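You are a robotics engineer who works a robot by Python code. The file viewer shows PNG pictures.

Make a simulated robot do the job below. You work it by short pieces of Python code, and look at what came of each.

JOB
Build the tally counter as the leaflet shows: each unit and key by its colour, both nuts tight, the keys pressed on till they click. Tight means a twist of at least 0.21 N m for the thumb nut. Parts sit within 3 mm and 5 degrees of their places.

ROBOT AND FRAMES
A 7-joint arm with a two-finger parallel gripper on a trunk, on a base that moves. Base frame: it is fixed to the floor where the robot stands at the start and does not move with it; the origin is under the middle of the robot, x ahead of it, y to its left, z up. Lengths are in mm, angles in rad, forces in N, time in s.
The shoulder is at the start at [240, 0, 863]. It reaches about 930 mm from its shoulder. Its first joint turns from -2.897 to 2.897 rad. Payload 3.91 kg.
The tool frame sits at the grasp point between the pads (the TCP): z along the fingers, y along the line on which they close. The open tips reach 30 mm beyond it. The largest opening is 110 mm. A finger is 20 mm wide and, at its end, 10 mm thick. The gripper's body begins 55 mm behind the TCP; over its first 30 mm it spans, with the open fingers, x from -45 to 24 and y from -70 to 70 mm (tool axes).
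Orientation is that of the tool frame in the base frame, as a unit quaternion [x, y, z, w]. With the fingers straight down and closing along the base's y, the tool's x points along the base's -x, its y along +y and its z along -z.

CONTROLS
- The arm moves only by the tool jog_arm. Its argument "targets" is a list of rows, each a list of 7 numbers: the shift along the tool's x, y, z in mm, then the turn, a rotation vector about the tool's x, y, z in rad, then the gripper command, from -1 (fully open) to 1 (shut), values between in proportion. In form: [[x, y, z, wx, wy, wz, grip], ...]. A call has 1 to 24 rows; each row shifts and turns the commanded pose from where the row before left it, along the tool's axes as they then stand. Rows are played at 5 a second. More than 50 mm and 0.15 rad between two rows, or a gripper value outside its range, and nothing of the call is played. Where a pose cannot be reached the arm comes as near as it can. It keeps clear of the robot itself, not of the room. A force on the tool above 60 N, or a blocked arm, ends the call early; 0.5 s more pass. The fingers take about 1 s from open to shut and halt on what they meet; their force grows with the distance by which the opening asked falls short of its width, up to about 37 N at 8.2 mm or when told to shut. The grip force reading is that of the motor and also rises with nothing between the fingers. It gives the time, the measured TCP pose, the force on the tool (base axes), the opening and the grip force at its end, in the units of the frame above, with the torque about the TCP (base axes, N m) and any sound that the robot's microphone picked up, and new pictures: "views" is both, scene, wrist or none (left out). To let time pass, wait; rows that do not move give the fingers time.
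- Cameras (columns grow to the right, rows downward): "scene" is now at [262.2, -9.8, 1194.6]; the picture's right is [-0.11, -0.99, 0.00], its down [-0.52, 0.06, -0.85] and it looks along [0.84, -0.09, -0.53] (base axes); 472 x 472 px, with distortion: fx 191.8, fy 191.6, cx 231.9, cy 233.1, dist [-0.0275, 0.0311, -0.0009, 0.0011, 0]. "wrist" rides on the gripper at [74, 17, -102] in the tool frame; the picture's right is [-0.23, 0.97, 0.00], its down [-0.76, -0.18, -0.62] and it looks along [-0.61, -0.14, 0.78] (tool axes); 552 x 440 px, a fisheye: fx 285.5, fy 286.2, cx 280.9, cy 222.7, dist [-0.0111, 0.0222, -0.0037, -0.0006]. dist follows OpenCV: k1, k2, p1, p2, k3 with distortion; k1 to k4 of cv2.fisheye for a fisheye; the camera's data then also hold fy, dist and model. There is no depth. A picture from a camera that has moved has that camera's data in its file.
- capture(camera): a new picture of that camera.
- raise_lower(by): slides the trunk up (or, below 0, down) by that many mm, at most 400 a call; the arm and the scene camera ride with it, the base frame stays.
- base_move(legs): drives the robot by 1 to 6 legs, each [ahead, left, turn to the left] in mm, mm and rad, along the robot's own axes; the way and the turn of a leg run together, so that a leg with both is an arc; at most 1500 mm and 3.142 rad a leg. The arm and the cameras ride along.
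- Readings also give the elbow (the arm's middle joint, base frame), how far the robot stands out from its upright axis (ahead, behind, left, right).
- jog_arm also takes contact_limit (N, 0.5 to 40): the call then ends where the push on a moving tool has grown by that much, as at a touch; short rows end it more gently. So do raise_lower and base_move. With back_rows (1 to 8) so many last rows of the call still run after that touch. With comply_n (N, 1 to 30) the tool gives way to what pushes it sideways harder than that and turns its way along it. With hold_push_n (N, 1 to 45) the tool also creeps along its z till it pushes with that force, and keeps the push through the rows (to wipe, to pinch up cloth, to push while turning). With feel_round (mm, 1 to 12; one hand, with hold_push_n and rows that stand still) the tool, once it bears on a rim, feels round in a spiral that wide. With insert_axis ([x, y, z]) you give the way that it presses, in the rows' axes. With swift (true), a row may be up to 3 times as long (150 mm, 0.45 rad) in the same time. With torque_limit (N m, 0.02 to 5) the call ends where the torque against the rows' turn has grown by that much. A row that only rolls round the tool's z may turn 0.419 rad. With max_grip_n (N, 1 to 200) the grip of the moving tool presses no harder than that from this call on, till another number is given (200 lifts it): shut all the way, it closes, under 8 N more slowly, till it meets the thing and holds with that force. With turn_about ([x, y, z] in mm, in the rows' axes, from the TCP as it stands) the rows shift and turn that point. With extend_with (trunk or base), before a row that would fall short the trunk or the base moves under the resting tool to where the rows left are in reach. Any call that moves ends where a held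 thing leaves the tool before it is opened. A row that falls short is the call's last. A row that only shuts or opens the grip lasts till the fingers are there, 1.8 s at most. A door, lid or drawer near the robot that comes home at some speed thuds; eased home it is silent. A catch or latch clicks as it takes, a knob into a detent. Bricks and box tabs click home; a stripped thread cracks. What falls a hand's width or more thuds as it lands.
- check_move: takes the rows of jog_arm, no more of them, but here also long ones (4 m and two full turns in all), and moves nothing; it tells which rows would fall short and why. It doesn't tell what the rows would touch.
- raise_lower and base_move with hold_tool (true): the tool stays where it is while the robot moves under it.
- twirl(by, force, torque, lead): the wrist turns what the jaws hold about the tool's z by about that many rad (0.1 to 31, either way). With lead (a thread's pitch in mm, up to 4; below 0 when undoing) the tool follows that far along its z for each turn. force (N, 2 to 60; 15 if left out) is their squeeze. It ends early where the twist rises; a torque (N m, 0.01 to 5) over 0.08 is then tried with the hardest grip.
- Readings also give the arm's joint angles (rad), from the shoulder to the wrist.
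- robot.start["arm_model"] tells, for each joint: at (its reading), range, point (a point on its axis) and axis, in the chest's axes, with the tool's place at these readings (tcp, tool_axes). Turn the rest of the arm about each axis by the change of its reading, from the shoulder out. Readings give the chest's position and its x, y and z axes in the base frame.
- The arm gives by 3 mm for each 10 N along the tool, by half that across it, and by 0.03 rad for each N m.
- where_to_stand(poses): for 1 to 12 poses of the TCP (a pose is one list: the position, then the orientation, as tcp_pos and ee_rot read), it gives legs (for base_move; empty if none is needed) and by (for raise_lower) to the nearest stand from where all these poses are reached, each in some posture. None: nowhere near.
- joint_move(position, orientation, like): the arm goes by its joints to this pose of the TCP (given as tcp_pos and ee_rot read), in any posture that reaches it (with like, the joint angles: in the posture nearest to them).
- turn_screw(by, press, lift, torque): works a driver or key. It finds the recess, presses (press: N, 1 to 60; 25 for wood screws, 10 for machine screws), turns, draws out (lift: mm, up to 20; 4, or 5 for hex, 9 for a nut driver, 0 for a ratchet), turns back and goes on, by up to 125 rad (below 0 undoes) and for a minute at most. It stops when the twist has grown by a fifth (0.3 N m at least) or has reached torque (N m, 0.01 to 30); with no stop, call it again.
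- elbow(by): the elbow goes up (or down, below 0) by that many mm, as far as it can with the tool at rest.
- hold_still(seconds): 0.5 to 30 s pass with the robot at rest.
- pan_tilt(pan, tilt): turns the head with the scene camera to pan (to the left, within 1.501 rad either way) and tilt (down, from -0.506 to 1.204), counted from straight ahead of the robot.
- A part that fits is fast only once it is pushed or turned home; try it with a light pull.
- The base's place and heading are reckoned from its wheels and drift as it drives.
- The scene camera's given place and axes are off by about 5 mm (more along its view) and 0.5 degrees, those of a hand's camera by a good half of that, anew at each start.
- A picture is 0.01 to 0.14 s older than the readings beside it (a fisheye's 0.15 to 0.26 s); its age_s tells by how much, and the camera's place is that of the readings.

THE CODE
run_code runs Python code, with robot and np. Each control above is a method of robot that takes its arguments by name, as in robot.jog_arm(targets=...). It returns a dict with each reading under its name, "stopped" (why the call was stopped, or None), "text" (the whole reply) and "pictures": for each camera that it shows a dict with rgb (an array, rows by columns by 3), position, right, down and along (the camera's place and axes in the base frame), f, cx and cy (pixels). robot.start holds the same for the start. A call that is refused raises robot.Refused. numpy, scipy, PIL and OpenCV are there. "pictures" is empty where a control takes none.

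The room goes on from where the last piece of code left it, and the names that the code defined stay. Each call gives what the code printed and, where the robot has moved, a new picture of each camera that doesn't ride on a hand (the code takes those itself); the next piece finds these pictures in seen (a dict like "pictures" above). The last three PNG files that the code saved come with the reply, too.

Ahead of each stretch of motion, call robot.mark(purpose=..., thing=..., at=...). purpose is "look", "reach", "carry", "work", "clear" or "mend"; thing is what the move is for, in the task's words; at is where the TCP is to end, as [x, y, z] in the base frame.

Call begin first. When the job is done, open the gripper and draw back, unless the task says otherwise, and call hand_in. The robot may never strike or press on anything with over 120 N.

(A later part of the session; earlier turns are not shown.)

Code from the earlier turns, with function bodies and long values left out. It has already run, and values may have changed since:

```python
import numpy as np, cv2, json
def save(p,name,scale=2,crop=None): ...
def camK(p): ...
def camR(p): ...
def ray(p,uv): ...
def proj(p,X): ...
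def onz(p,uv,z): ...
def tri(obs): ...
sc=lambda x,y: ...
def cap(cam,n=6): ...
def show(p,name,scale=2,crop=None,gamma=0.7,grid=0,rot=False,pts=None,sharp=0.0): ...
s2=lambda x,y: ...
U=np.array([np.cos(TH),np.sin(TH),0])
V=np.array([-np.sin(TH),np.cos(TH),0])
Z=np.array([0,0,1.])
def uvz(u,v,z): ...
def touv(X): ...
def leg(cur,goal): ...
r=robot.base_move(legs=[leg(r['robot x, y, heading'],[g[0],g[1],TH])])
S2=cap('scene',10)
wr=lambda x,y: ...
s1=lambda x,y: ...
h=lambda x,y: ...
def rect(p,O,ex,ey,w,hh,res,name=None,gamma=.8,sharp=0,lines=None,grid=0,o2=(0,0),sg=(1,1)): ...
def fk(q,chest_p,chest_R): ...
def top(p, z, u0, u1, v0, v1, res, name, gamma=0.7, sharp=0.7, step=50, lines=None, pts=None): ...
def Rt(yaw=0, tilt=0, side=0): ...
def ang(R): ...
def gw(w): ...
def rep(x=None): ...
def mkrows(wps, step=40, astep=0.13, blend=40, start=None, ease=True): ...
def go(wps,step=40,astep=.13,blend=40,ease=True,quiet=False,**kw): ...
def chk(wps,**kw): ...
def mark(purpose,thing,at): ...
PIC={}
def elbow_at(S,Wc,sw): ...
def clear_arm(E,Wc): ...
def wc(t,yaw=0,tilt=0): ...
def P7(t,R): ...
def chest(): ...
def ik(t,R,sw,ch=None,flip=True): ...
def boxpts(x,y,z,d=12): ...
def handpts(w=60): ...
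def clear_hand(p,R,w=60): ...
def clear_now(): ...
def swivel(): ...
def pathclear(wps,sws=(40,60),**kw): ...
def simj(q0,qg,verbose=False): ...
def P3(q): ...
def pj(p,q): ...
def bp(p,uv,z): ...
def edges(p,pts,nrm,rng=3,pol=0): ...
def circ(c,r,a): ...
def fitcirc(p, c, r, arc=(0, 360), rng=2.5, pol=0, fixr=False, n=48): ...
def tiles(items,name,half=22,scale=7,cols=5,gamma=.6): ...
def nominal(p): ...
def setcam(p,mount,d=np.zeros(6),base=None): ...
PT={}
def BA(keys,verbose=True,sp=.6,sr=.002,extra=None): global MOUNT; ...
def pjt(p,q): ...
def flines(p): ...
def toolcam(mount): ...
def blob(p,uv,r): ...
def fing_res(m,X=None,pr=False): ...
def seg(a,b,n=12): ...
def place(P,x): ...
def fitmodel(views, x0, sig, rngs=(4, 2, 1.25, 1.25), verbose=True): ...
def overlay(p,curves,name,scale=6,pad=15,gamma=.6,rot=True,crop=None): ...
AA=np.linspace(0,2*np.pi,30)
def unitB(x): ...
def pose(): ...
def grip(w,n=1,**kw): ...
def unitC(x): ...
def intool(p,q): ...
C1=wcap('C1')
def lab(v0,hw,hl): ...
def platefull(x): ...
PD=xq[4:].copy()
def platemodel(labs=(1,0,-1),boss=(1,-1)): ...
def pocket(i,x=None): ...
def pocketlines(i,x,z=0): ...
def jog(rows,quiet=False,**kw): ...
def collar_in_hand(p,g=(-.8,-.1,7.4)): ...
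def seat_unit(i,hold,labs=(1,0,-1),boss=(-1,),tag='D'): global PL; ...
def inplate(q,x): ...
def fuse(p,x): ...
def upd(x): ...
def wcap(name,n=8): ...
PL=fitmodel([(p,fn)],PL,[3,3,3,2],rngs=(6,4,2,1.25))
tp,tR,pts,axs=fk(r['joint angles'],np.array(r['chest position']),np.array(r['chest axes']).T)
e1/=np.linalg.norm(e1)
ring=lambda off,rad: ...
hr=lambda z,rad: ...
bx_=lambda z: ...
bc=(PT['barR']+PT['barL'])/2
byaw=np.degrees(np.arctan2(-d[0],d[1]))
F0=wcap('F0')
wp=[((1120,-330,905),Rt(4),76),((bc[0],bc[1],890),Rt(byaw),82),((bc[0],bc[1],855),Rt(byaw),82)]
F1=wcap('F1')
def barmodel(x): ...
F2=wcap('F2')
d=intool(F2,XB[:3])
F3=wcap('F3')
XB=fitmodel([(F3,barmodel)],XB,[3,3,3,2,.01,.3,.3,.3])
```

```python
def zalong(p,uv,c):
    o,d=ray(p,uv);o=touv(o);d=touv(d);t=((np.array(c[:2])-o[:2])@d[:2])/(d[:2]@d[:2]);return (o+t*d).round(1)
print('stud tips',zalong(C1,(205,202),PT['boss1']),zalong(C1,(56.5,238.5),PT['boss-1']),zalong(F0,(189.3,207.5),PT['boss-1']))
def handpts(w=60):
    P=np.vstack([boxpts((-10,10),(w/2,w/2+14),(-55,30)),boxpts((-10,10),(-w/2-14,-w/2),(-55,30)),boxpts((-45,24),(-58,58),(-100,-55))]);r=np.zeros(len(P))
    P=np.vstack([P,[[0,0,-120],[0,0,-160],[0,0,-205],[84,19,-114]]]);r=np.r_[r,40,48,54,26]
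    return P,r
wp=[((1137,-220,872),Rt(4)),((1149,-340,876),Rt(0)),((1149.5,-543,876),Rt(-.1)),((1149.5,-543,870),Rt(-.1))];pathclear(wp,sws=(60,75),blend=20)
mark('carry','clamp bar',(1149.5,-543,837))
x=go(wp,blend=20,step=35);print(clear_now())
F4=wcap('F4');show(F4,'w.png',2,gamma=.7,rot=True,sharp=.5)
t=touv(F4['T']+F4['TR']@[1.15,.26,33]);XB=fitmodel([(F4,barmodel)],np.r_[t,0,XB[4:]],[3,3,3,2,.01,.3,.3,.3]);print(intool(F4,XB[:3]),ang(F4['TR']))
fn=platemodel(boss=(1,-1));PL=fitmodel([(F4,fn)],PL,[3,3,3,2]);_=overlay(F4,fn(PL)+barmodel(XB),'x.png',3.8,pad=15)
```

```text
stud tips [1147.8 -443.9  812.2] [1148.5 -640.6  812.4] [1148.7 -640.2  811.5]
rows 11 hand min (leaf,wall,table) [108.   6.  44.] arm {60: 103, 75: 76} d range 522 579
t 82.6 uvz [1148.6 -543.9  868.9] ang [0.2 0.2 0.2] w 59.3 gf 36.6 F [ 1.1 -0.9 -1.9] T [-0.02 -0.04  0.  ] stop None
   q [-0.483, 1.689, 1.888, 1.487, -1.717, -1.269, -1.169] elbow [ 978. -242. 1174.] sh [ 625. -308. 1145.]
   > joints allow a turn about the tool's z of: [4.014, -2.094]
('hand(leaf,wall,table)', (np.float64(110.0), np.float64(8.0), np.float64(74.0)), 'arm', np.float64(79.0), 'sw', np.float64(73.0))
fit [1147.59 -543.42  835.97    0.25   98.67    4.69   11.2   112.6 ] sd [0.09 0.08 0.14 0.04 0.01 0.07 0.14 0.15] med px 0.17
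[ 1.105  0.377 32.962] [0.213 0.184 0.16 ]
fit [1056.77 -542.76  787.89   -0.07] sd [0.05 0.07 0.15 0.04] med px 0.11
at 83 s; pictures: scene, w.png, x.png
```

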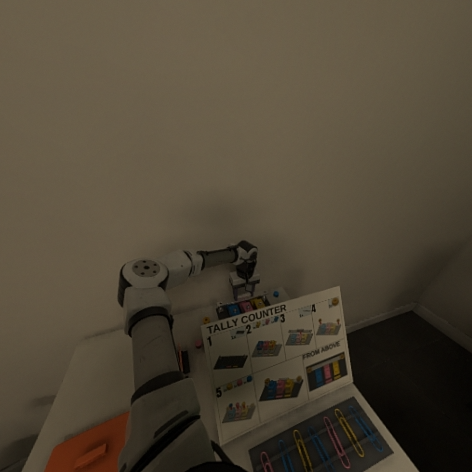

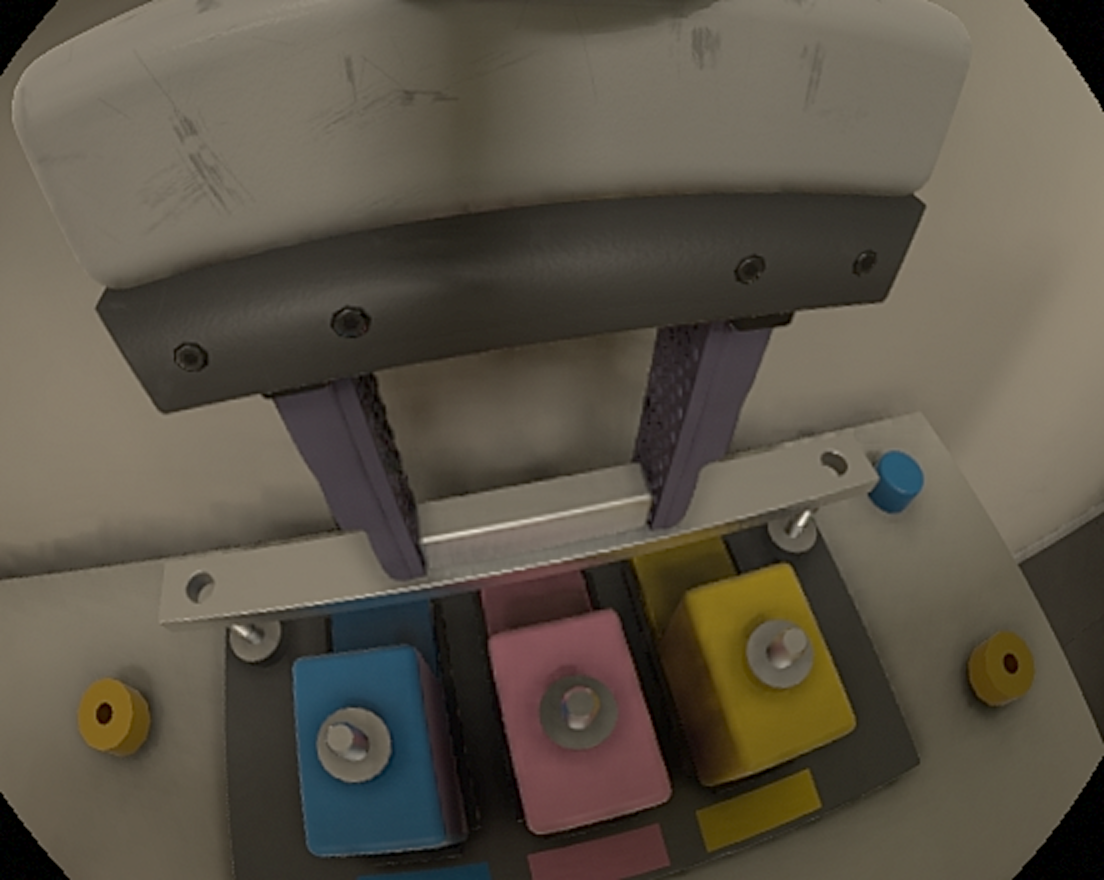

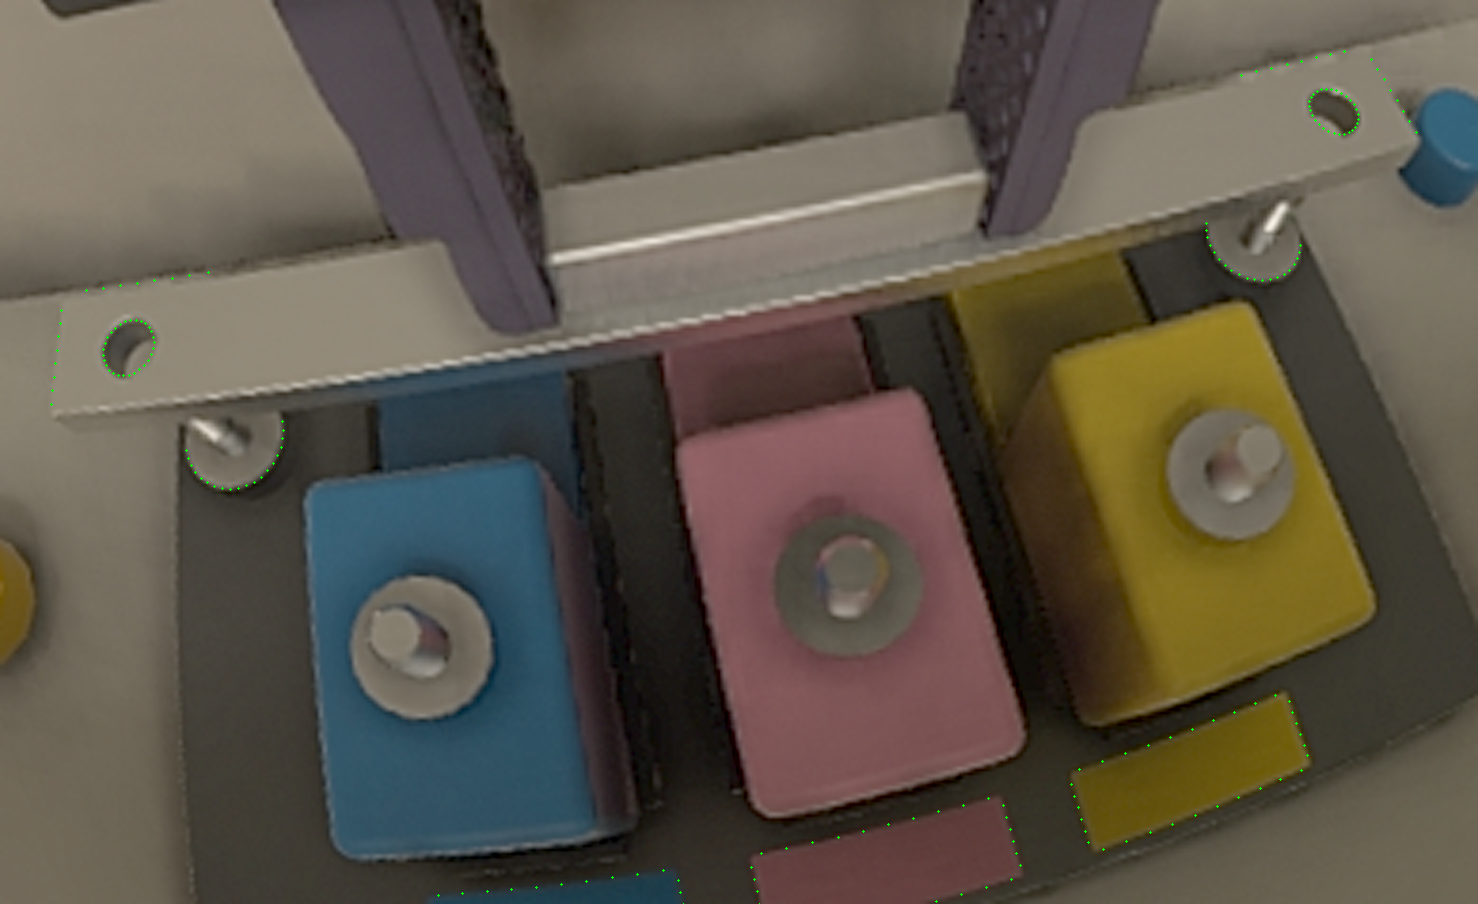

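```python
def bossmodel(x): return [(place(circ((0,b*98.67,0),x[4],np.radians(np.linspace(75,285,30)+b*35)),x),0) for b in (1,-1)]
XS=fitmodel([(F4,bossmodel)],[*place([PD[3],0,PD[5]],PL)[0],0,10.25],[3,3,3,2,1]);print('stud-bar',XS[:4]-XB[:4],'in plate',inplate(XS[:3],PL))
# collars as landmarks, in the frame of the studs
COL={}
for i in (1,0,-1):
    c,rr,e,_=fitcirc(F4,place([39,i*PD[0],53],PL)[0],9,rng=3,arc=(50,310));COL[i]=np.r_[inplate(c,XS),rr];print(i,COL[i],e)
LABOFF=inplate(PL[:3],XS)
def landmarks(cols=(1,0,-1),labs=(0,-1)):
    def fn(x):
        C=[circ(COL[i][:3],COL[i][3],AA) for i in cols]+[c+LABOFF for i in labs for c in lab(i*PD[0],PD[1],PD[2])]
        return [(place(c,x),0) for c in C]
    return fn
XS0=fitmodel([(F4,landmarks())],XS[:4],[3,3,3,2]);bias=XS[:4]-XS0
def wmove(d,dyaw=0):
    R=pose()[1];return [*(R.T@uvz(*d)),*(R.T@(Z*np.radians(dyaw)))]
d=XS[:4]-XB[:4]
x=jog([wmove([d[0],d[1],-6],d[3]),wmove([0,0,-5])])
def barcheck(name):
    global XB,XS
    p=wcap(name);t=touv(p['T']+p['TR']@[1.15,.3,33]);XB=fitmodel([(p,barmodel)],np.r_[t,0,98.67,4.68,10.5,112.55],[3,3,3,2,.01,.3,1,.3],verbose=False)
    XS=fitmodel([(p,landmarks())],XS[:4],[3,3,3,2],verbose=False)+bias;d=XS-XB[:4];print('stud-bar',d.round(2),'bar in hand',intool(p,XB[:3]).round(2),'XS',XS.round(2));_=overlay(p,landmarks()(XS)+barmodel(XB),'x.png',3.8,pad=15);return d
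d=barcheck('F5')
```

```text
fit [1147.38 -542.73  795.83   -0.17   10.2 ] sd [0.14 0.08 0.19 0.05 0.12] med px 0.04
stud-bar [ -0.214   0.687 -40.139  -0.415] in plate [90.612  0.144  7.939]
1 [-49.843  51.719  45.061   9.053] 0.03597485743752928
0 [-50.786  -0.567  45.061   8.915] 0.061771329401426045
-1 [-50.909 -52.193  45.061   9.051] 0.03285313786265566
fit [1147.4  -542.69  795.81   -0.11] sd [0.04 0.06 0.13 0.05] med px 0.11
t 83.4 uvz [1149.  -542.6  856.9] ang [-0.3  0.2  0.2] w 59.3 gf 37.2 F [-0.1 -0.1 -1.4] T [ 0.01 -0.05  0.  ] stop None
   q [-0.482, 1.669, 1.899, 1.48, -1.7, -1.257, -1.159] elbow [ 979. -241. 1168.] sh [ 625. -308. 1145.]
   > joints allow a turn about the tool's z of: [4.014, -2.094]
stud-bar [ -0.12  -0.16 -29.16   0.23] bar in hand [ 1.17  0.46 33.14] XS [1147.84 -542.17  794.56   -0.07]
at 83 s; pictures: scene, x.png
```

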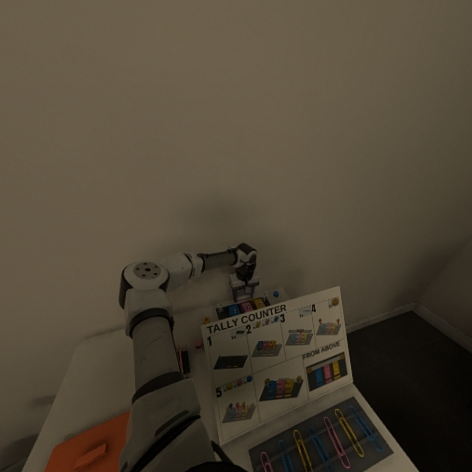

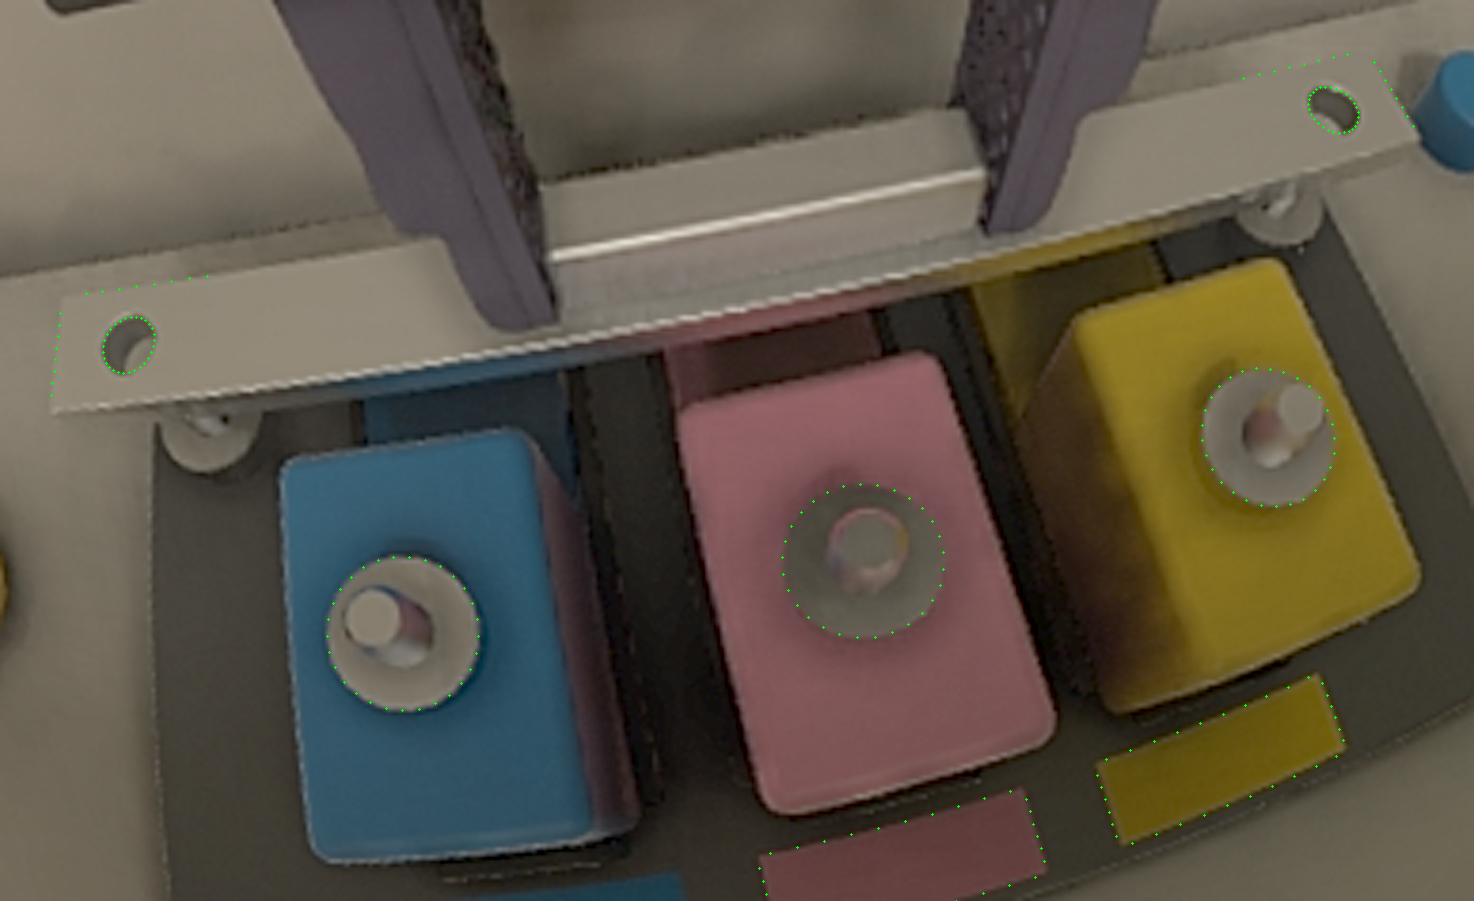

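```python
x=jog([wmove([d[0],d[1],-2],.18)]+[wmove([0,0,-3])]*2+[wmove([0,0,-4])]*3+[wmove([0,0,-1.5])]*2,contact_limit=6)
d=barcheck('F6')
```

```text
t 85.2 uvz [1148.5 -542.7  836.6] ang [-0.3  0.2  0. ] w 59.3 gf 36.8 F [-0.3  1.9  3.1] T [-0.4   0.03 -0.03] stop None
   q [-0.476, 1.634, 1.915, 1.466, -1.67, -1.236, -1.161] elbow [ 981. -241. 1153.] sh [ 625. -308. 1145.]
   > joints allow a turn about the tool's z of: [4.014, -2.094]
stud-bar [-0.95  0.06 -7.8   0.07] bar in hand [-0.32  0.42 33.4 ] XS [1148.04 -542.22  795.37   -0.07]
at 85 s; pictures: scene, x.png
```

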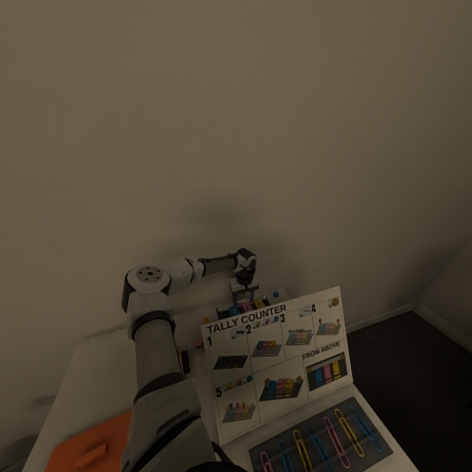

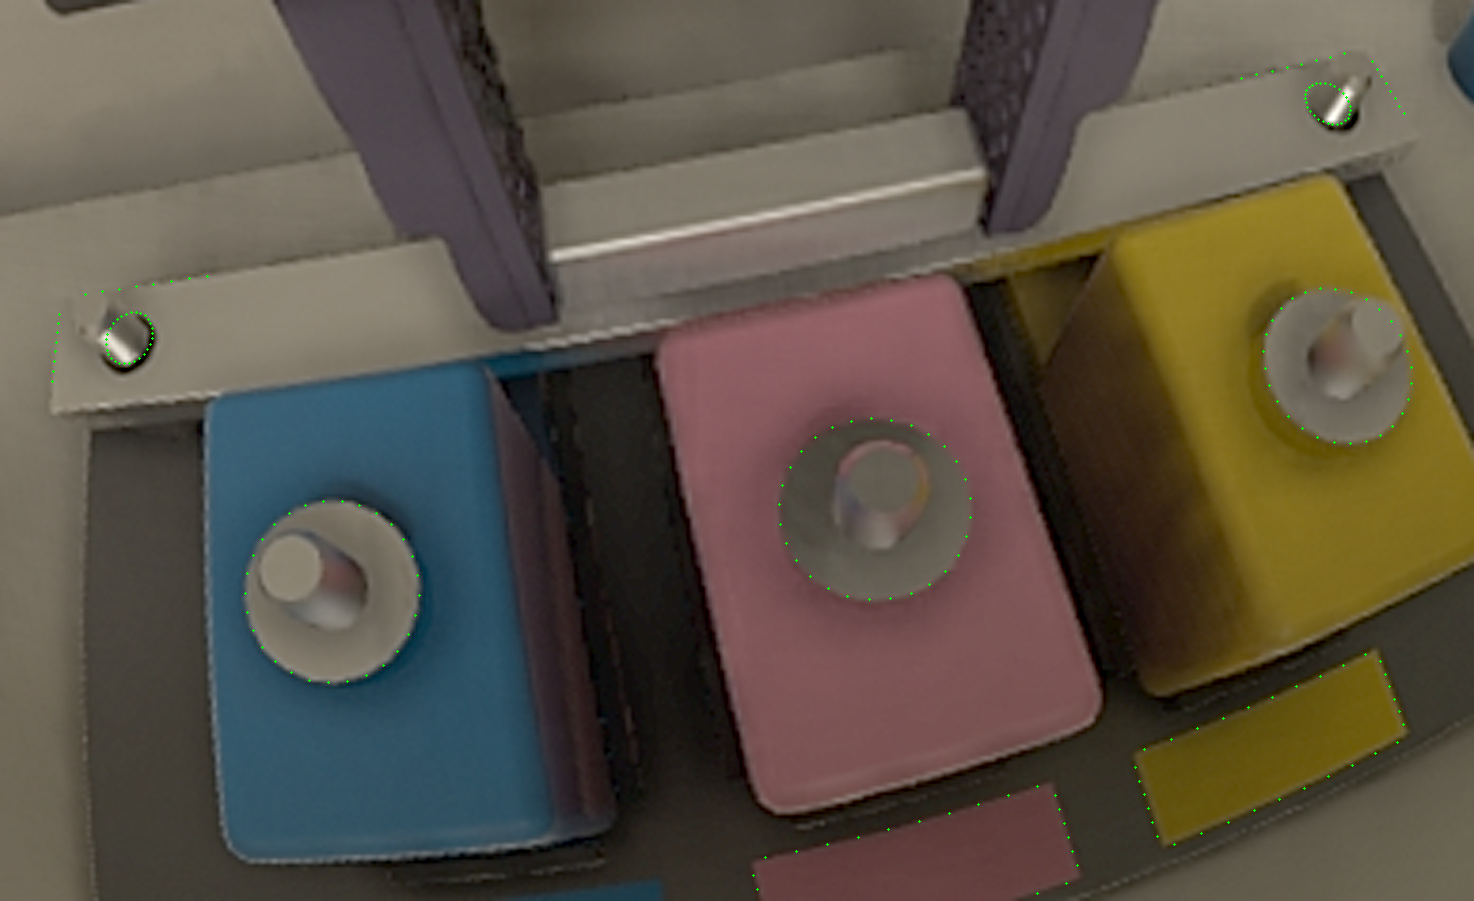

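```python
mark('work','base plate, drawn off the wall by the clamp bar',(1110,-543,837))
x=jog([wmove([-2,0,.3])]+[wmove([-4,0,0])]*9,contact_limit=24)
F7=wcap('F7');show(F7,'w.png',2,gamma=.7,rot=True,sharp=.5);print(clear_now())
```

```text
t 87.6 uvz [1119.6 -541.4  836.7] ang [ 0.4  1.6 -0. ] w 59.3 gf 36.8 F [15.2  0.7  1.2] T [ 0.09 -0.47  0.18] stop None
   q [-0.517, 1.658, 1.927, 1.609, -1.621, -1.204, -1.281] elbow [ 981. -228. 1167.] sh [ 625. -309. 1146.]
   > joints allow a turn about the tool's z of: [4.189, -1.745]
('hand(leaf,wall,table)', (np.float64(98.0), np.float64(42.0), np.float64(41.0)), 'arm', np.float64(63.0), 'sw', np.float64(72.0))
at 88 s; pictures: scene, w.png
```

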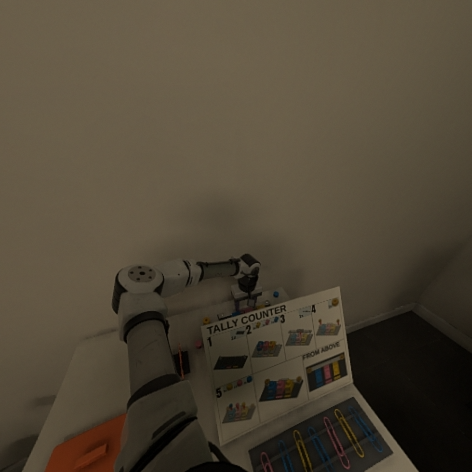

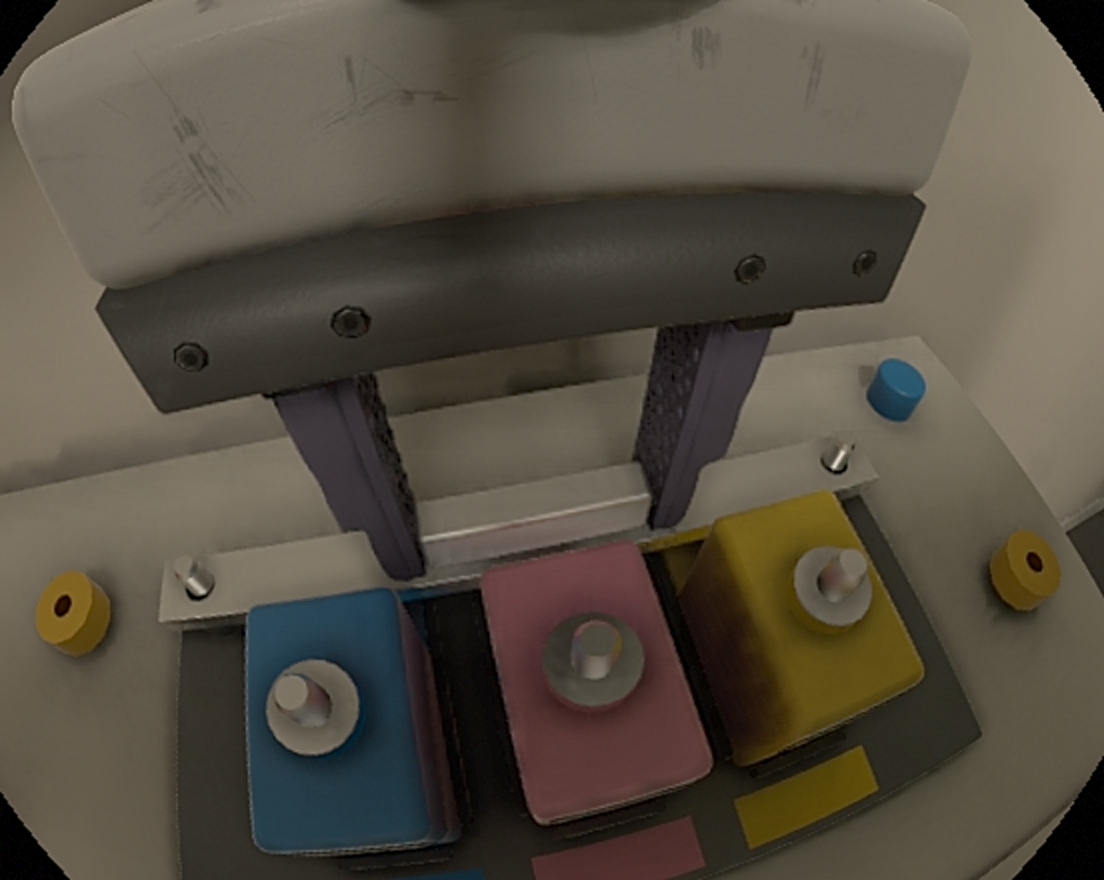

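```python
x=jog([wmove([4,0,0]),wmove([3.5,0,0])])
XS[0]=1120;d=barcheck('F8')
```

```text
t 88.3 uvz [1120.  -542.2  836.6] ang [ 0.2  0.4 -0. ] w 59.3 gf 37.0 F [1.2 2.5 3.7] T [-0.3  -0.01  0.12] stop None
   q [-0.51, 1.648, 1.922, 1.583, -1.642, -1.218, -1.255] elbow [ 977. -233. 1158.] sh [ 625. -309. 1147.]
   > joints allow a turn about the tool's z of: [4.189, -1.745]
stud-bar [ 0.74 -1.15 -8.42 -0.07] bar in hand [ 0.57  0.13 32.89] XS [1120.39 -543.26  795.24    0.19]
at 88 s; pictures: scene, x.png
```

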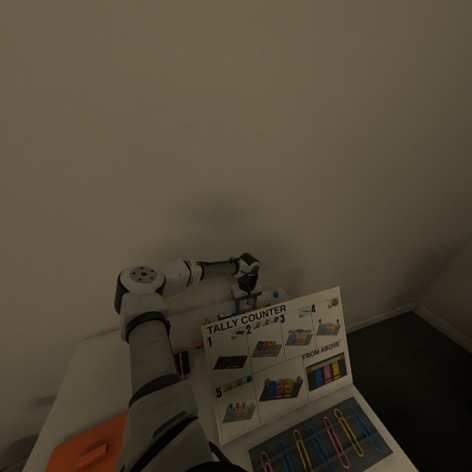

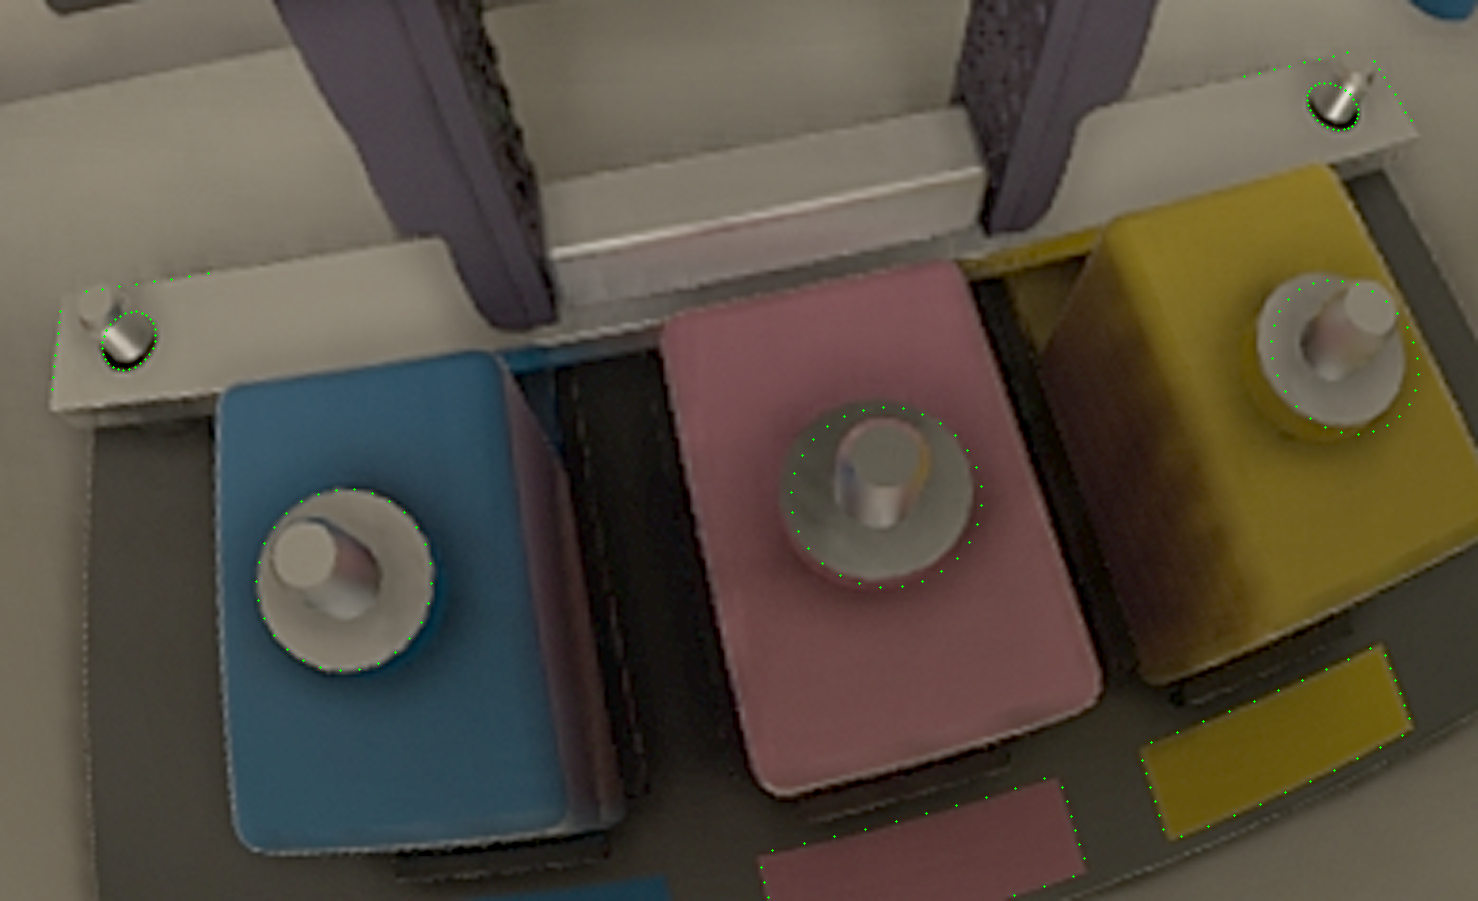

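```python
mark('clear','clamp bar',(1120,-530,890))
x=grip(70)
x=go([((1120,-542,880),Rt(0),66),((1116,-525,893),Rt(0),60)],step=30,blend=12)
G0=wcap('G0');show(G0,'w0.png',2,gamma=.7,rot=True,sharp=.5)
PL[0]-=28;PL=fitmodel([(G0,platemodel(boss=()))],PL,[3,3,3,2],rngs=(6,4,2,1.25))
for i in (1,0,-1):
    c,rr,e,_=fitcirc(G0,place([40,i*PD[0],53],PL)[0],9,rng=3,arc=(50,310));print(i,inplate(c,PL),rr,e)
_=top(G0,PL[2],1005,1150,-675,-415,.18,'t1.png',step=10,gamma=.5)
```

```text
t 89.5 uvz [1119.8 -542.1  836.4] ang [0.2 0.3 0. ] w 70.1 gf 0.0 F [-0.1  0.   0.2] T [ 0.01 -0.02 -0.03] stop None
   q [-0.51, 1.648, 1.922, 1.585, -1.642, -1.22, -1.255] elbow [ 979. -230. 1164.] sh [ 626. -309. 1147.]
   > mean force: [0.23, -0.18, 0.04]
   > joints allow a turn about the tool's z of: [4.189, -1.745]
t 91.0 uvz [1116.8 -524.7  890.4] ang [-0.6  0.   0.2] w 59.3 gf 0.1 F [ 0.3  0.4 -0.9] T [ 0.01  0.01 -0.01] stop None
   q [-0.578, 1.73, 1.85, 1.656, -1.71, -1.285, -1.227] elbow [ 970. -210. 1192.] sh [ 626. -308. 1146.]
   > joints allow a turn about the tool's z of: [4.189, -1.745]
fit [1029.89 -542.41  786.64    0.7 ] sd [0.06 0.09 0.33 0.08] med px 0.11
1 [40.8  51.36 53.  ] 9.090787921379333 0.026673853557414307
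0 [40.681  0.079 53.   ] 9.023438254056842 0.04985037369174372
-1 [ 40.63  -51.016  53.   ] 9.083130690073412 0.03193961237076454
at 91 s; pictures: scene, w0.png, t1.png
```

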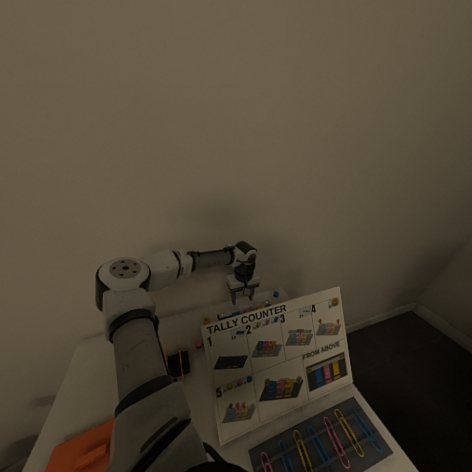

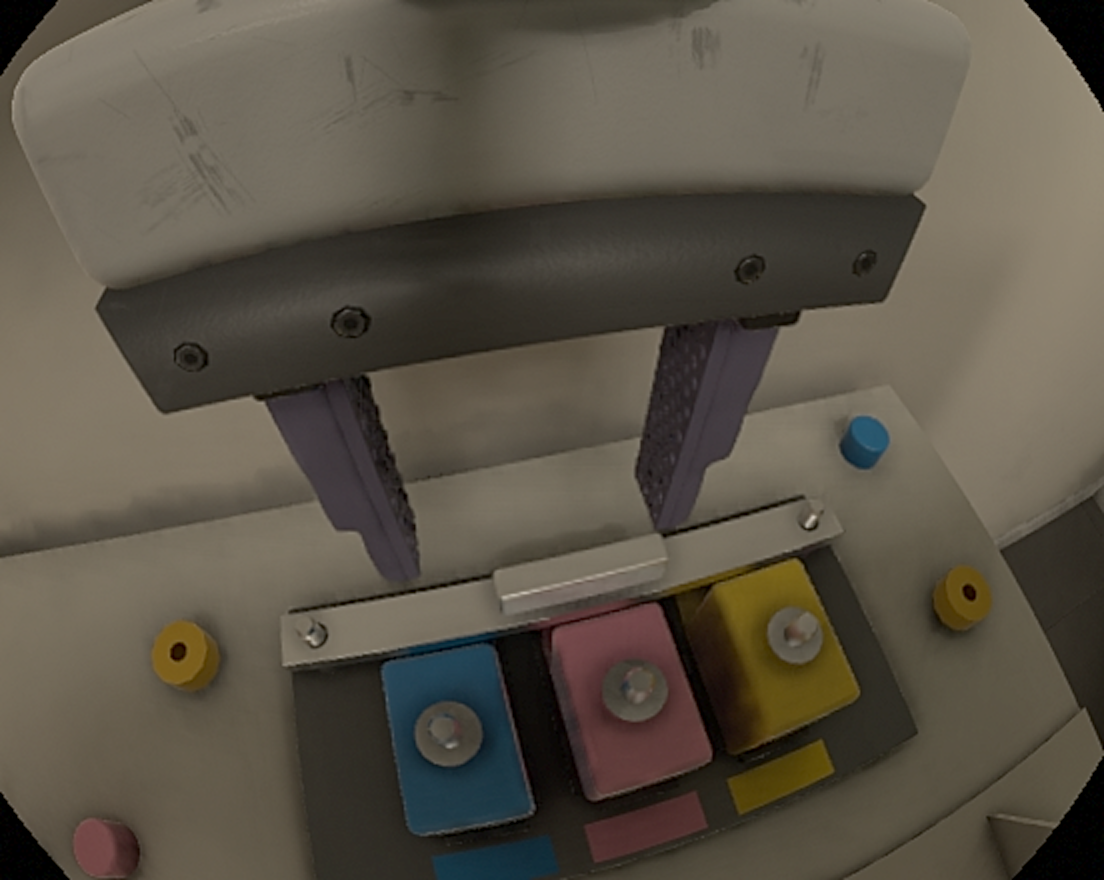

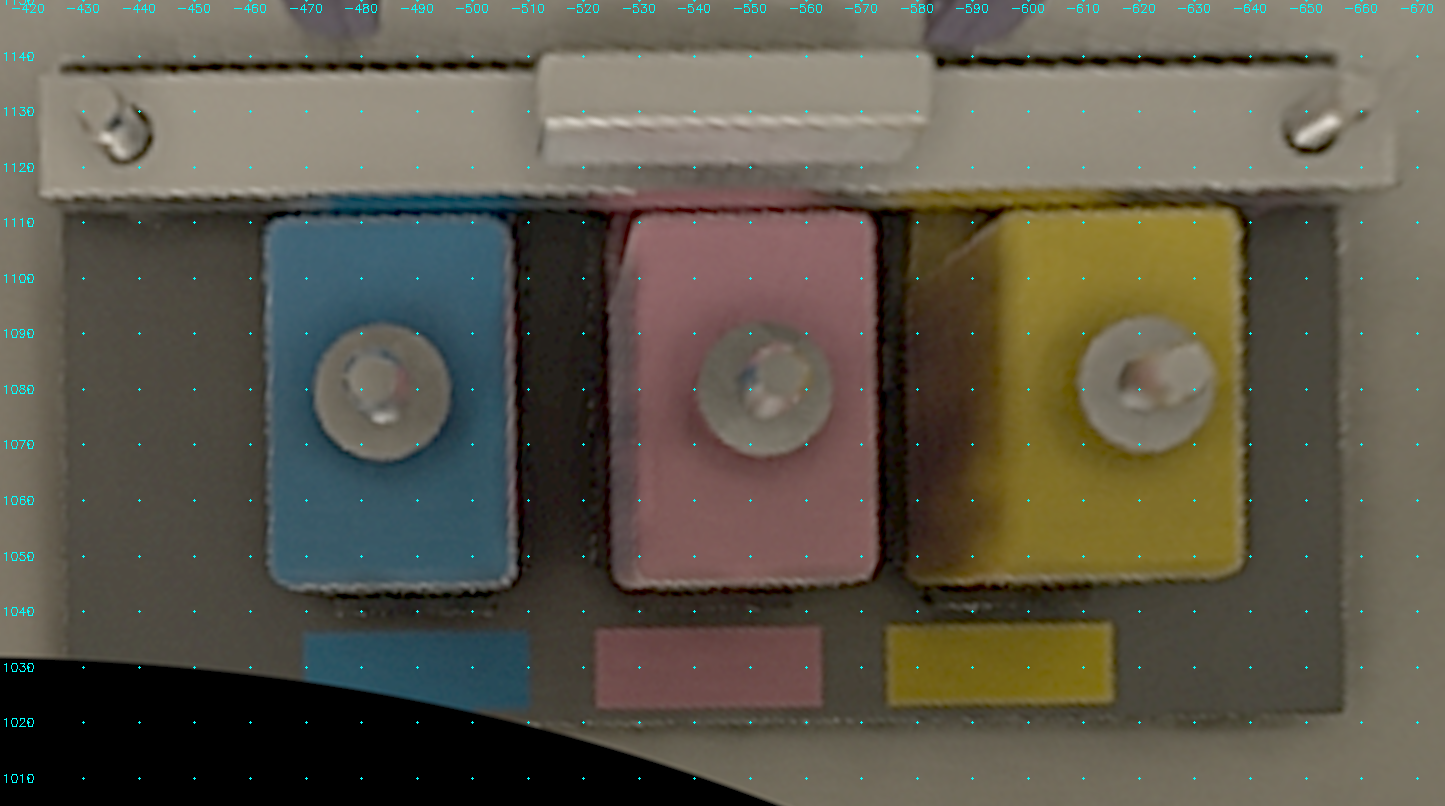

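```python
c,rr,e,_=fitcirc(G0,PT['nutL'],3.7,rng=3);print(c,rr,e)
mark('reach','left thumb nut',(c[0],c[1],813))
x=go([((c[0],c[1]-35,885),Rt(0),48),((c[0],c[1],860),Rt(0),44),((c[0],c[1],840),Rt(0),44)],step=35,blend=20)
G1=wcap('G1');show(G1,'w0.png',2,gamma=.7,rot=True,sharp=.5)
c,rr,e,_=fitcirc(G1,c,3.7,rng=4);print(c,rr,e,intool(G1,c))
_=top(G1,c[2],1095,1145,-405,-355,.06,'t1.png',step=10,gamma=.6)
show(PIC['B6'],'n.png',14,(505,228,552,278),gamma=.6,grid=10,sharp=.6)
```

```text
[1122.579 -377.397  794.694] 4.079426205770045 0.03905173159098929
t 93.0 uvz [1120.7 -377.3  839.9] ang [ 0.2 -0.   0. ] w 43.3 gf 0.0 F [ 0.   1.  -0.2] T [-0.03  0.01  0.02] stop None
   q [-0.894, 1.695, 1.937, 1.772, -1.625, -1.189, -1.052] elbow [ 924. -105. 1181.] sh [ 626. -308. 1145.]
   > joints allow a turn about the tool's z of: [4.014, -1.92]
[1122.015 -377.764  794.694] 4.198348748329378 0.050295408671433506 [-1.284 -0.46  45.253]
at 93 s; pictures: scene, w0.png, t1.png, n.png
```

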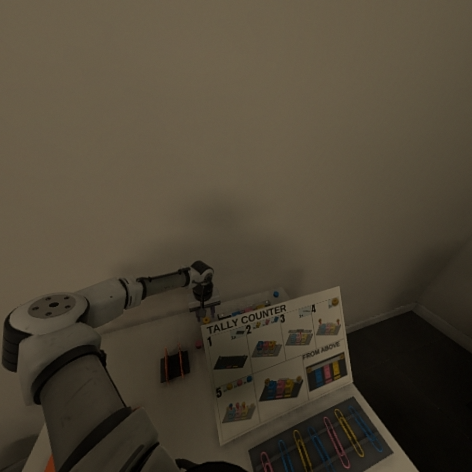

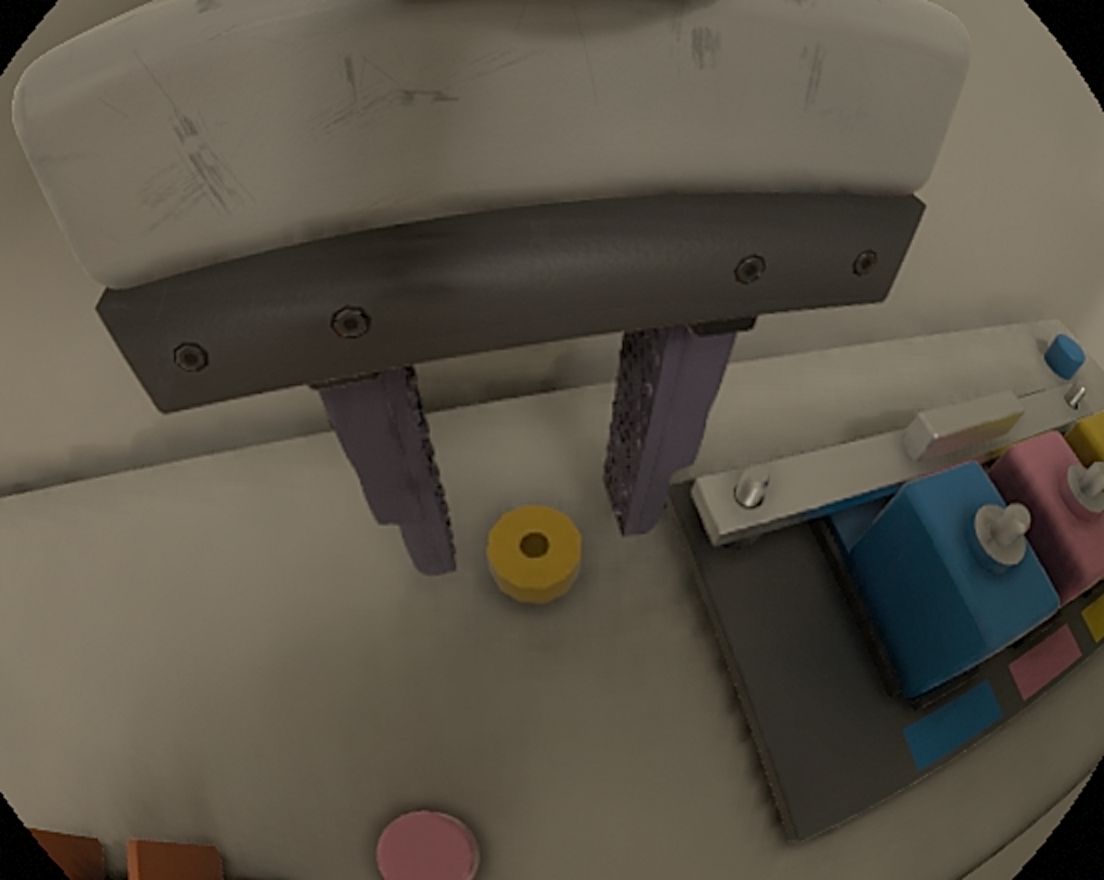

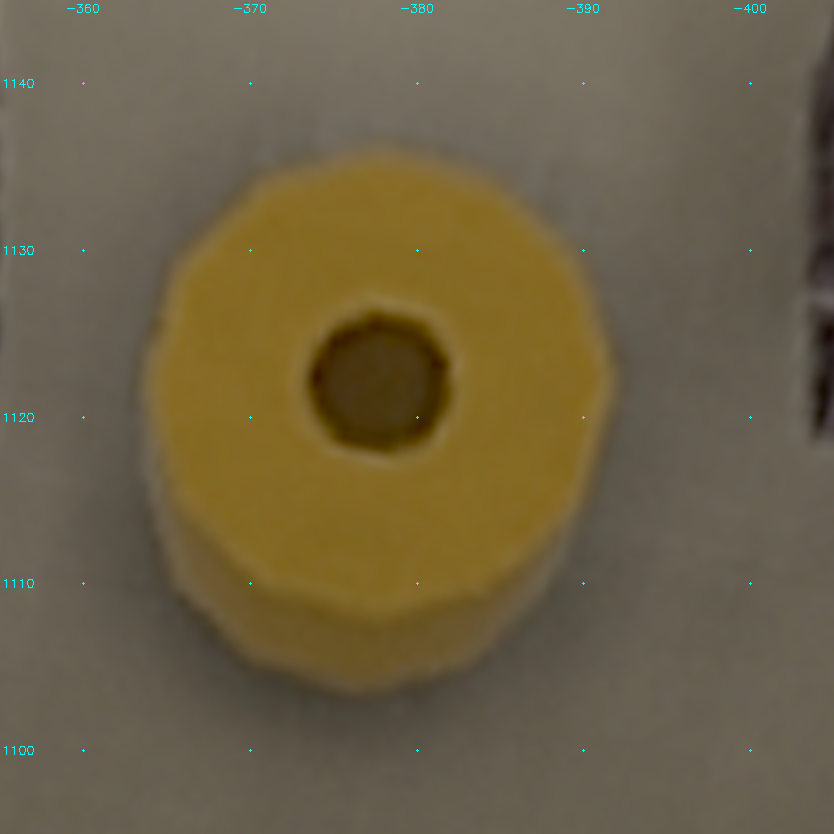

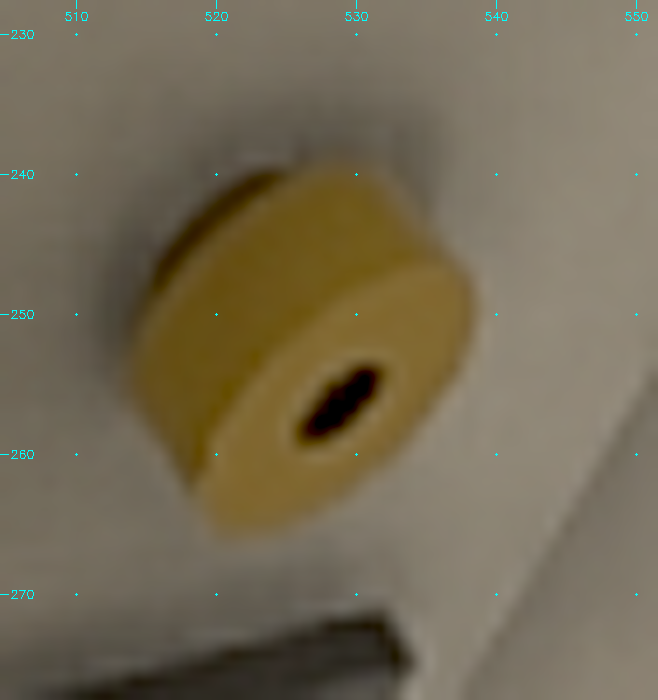

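```python
def nutmodel(p,sides=(-100,100),hole=True,skip=None):
    def fn(x):
        cp_=touv(p['position']);C=[circ((0,0,0),x[5],AA)] if hole else []
        if not hasattr(fn,'ks'):
            a0=np.degrees(np.arctan2(x[1]-cp_[1],x[0]-cp_[0]));rel=lambda k:(x[3]+30*k-a0+180)%360-180
            fn.ks=[k for k in range(12) if sides[0]<=rel(k)<=sides[1] and not(skip and skip[0]<abs(rel(k))<skip[1])]
        for k in fn.ks: C.append(place(seg((x[4],-2.6,0),(x[4],2.6,0),6),[0,0,0,30*k]))
        return [(place(c,x),0) for c in C]
    return fn
def cols_model(ids,CO):
    return lambda x:[(place(circ(CO[i][:3],CO[i][3],AA),x),0) for i in ids]
PLg=fitmodel([(G1,platemodel(labs=(1,0),boss=()))],PL,[3,3,3,.05],rngs=(4,2,1.25))
G1p=dict(G1);G1p['position']=G1['position']+uvz(*(PL[:3]-PLg[:3]))
XN=fitmodel([(G1p,nutmodel(G1p,(-180,180))),(G0,nutmodel(G0))],[*c,16,13.6,4.15],[3,3,5,5,1,1]);print('top over plate',XN[2]-PL[2])
XN=fitmodel([(G1,nutmodel(G1,(-180,180)))],XN,[3,3,5,5,.001,1]);NR=XN[4]
x=go([((XN[0],XN[1],XN[2]+18.5),Rt(XN[3]),40)],step=16)
G2=wcap('G2');fn=nutmodel(G2,(-180,180));XN=fitmodel([(G2,fn)],XN,[3,3,5,5,.001,1]);d=intool(G2,XN[:3]);print(d);_=overlay(G2,fn(XN),'x.png',8,pad=25)
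```

```text
fit [1029.22 -544.    785.5     0.69] sd [0.08 0.41 0.45 0.05] med px 0.07
fit [1123.84 -376.38  793.09   13.99   13.7     4.25] sd [0.1  0.05 0.18 1.32 0.05 0.06] med px 0.29
top over plate 6.4518437327466245
fit [1122.93 -377.89  792.69   14.24   13.7     4.25] sd [0.24 0.06 0.47 1.33 0.   0.06] med px 0.14
t 94.2 uvz [1122.6 -378.9  811.3] ang [14.2 -0.1  0. ] w 40.3 gf 0.1 F [ 0.1 -0.  -0.6] T [-0.01 -0.01 -0.02] stop None
   q [-0.869, 1.653, 1.983, 1.735, -1.59, -1.152, -1.295] elbow [ 928. -111. 1160.] sh [ 626. -309. 1147.]
   > joints allow a turn about the tool's z of: [4.189, -1.745]
fit [1121.87 -378.59  794.84   13.78   13.7     4.23] sd [0.23 0.05 0.36 1.33 0.   0.05] med px 0.16
[ 0.638  0.466 16.495]
at 94 s; pictures: scene, x.png
```

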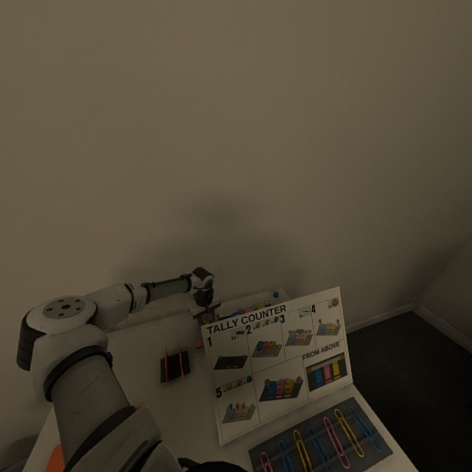

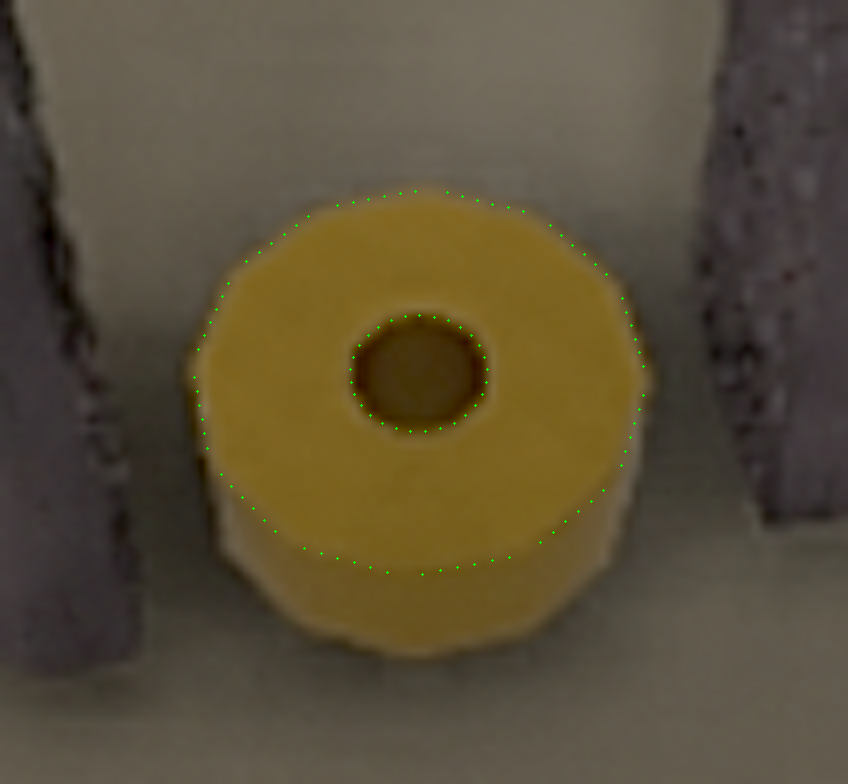

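```python
x=grip(0)
def nut_in_hand(p,g):
    t=touv(p['T']+p['TR']@np.array(g));fn=nutmodel(p,(-180,180),skip=(60,120))
    xx=fitmodel([(p,fn)],[*t,ang(p['TR'])[0],NR,4.23],[3,3,5,5,.001,1]);o=intool(p,xx[:3]);print('nut in hand',o.round(2));return xx,o,fn
G3=wcap('G3');XN,NH,_=nut_in_hand(G3,[.6,0,16.5])
def stud(b): return place([90.6,b*98.67,16.3],PL)[0]
st=stud(1);print(st)
mark('carry','left thumb nut',(st[0],st[1],848))
wp=[((1122,-383,868),Rt(24)),((st[0],st[1],872),Rt(45)),((st[0],st[1],868),Rt(45))];pathclear(wp,sws=(73,),blend=15)
x=go(wp,step=25,blend=15)
G4=wcap('G4');XN,NH,fn=nut_in_hand(G4,NH);show(G4,'w0.png',2,gamma=.7,rot=True,sharp=.5)
_=overlay(G4,fn(XN)+[circ(st,4.65,AA),circ(st+[0,0,9],3.9,AA)],'x.png',7,pad=25)
```

```text
t 94.9 uvz [1122.7 -378.8  811.4] ang [14.2 -0.1  0. ] w 26.3 gf 36.4 F [ 0.9 -0.3 -0.3] T [0.01 0.02 0.01] stop None
   q [-0.869, 1.653, 1.983, 1.735, -1.59, -1.152, -1.295] elbow [ 928. -111. 1160.] sh [ 626. -309. 1147.]
   > mean force: [-0.09, -0.05, 0.27]
   > joints allow a turn about the tool's z of: [4.189, -1.745]
fit [1122.45 -379.36  794.1    14.05   13.7     4.21] sd [0.31 0.06 0.49 1.76 0.   0.06] med px 0.2
nut in hand [ 0.31 -0.45 17.29]
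[1119.275 -442.641  802.938]
rows 6 hand min (leaf,wall,table) [87. 18. 35.] arm {73: 78} d range 508 517
t 96.9 uvz [1118.5 -442.1  867.9] ang [44.7  0.1  0.1] w 26.2 gf 36.8 F [-0.  -0.6 -0.9] T [-0.02  0.01  0.01] stop None
   q [-0.756, 1.738, 1.906, 1.745, -1.686, -1.216, -1.923] elbow [ 947. -149. 1194.] sh [ 625. -308. 1145.]
   > joints allow a turn about the tool's z of: [4.887, -1.047]
fit [1118.82 -442.49  849.99   43.15   13.7     4.27] sd [0.22 0.17 0.44 1.55 0.   0.06] med px 0.16
nut in hand [ 0.06 -0.49 17.87]
at 97 s; pictures: scene, w0.png, x.png
```

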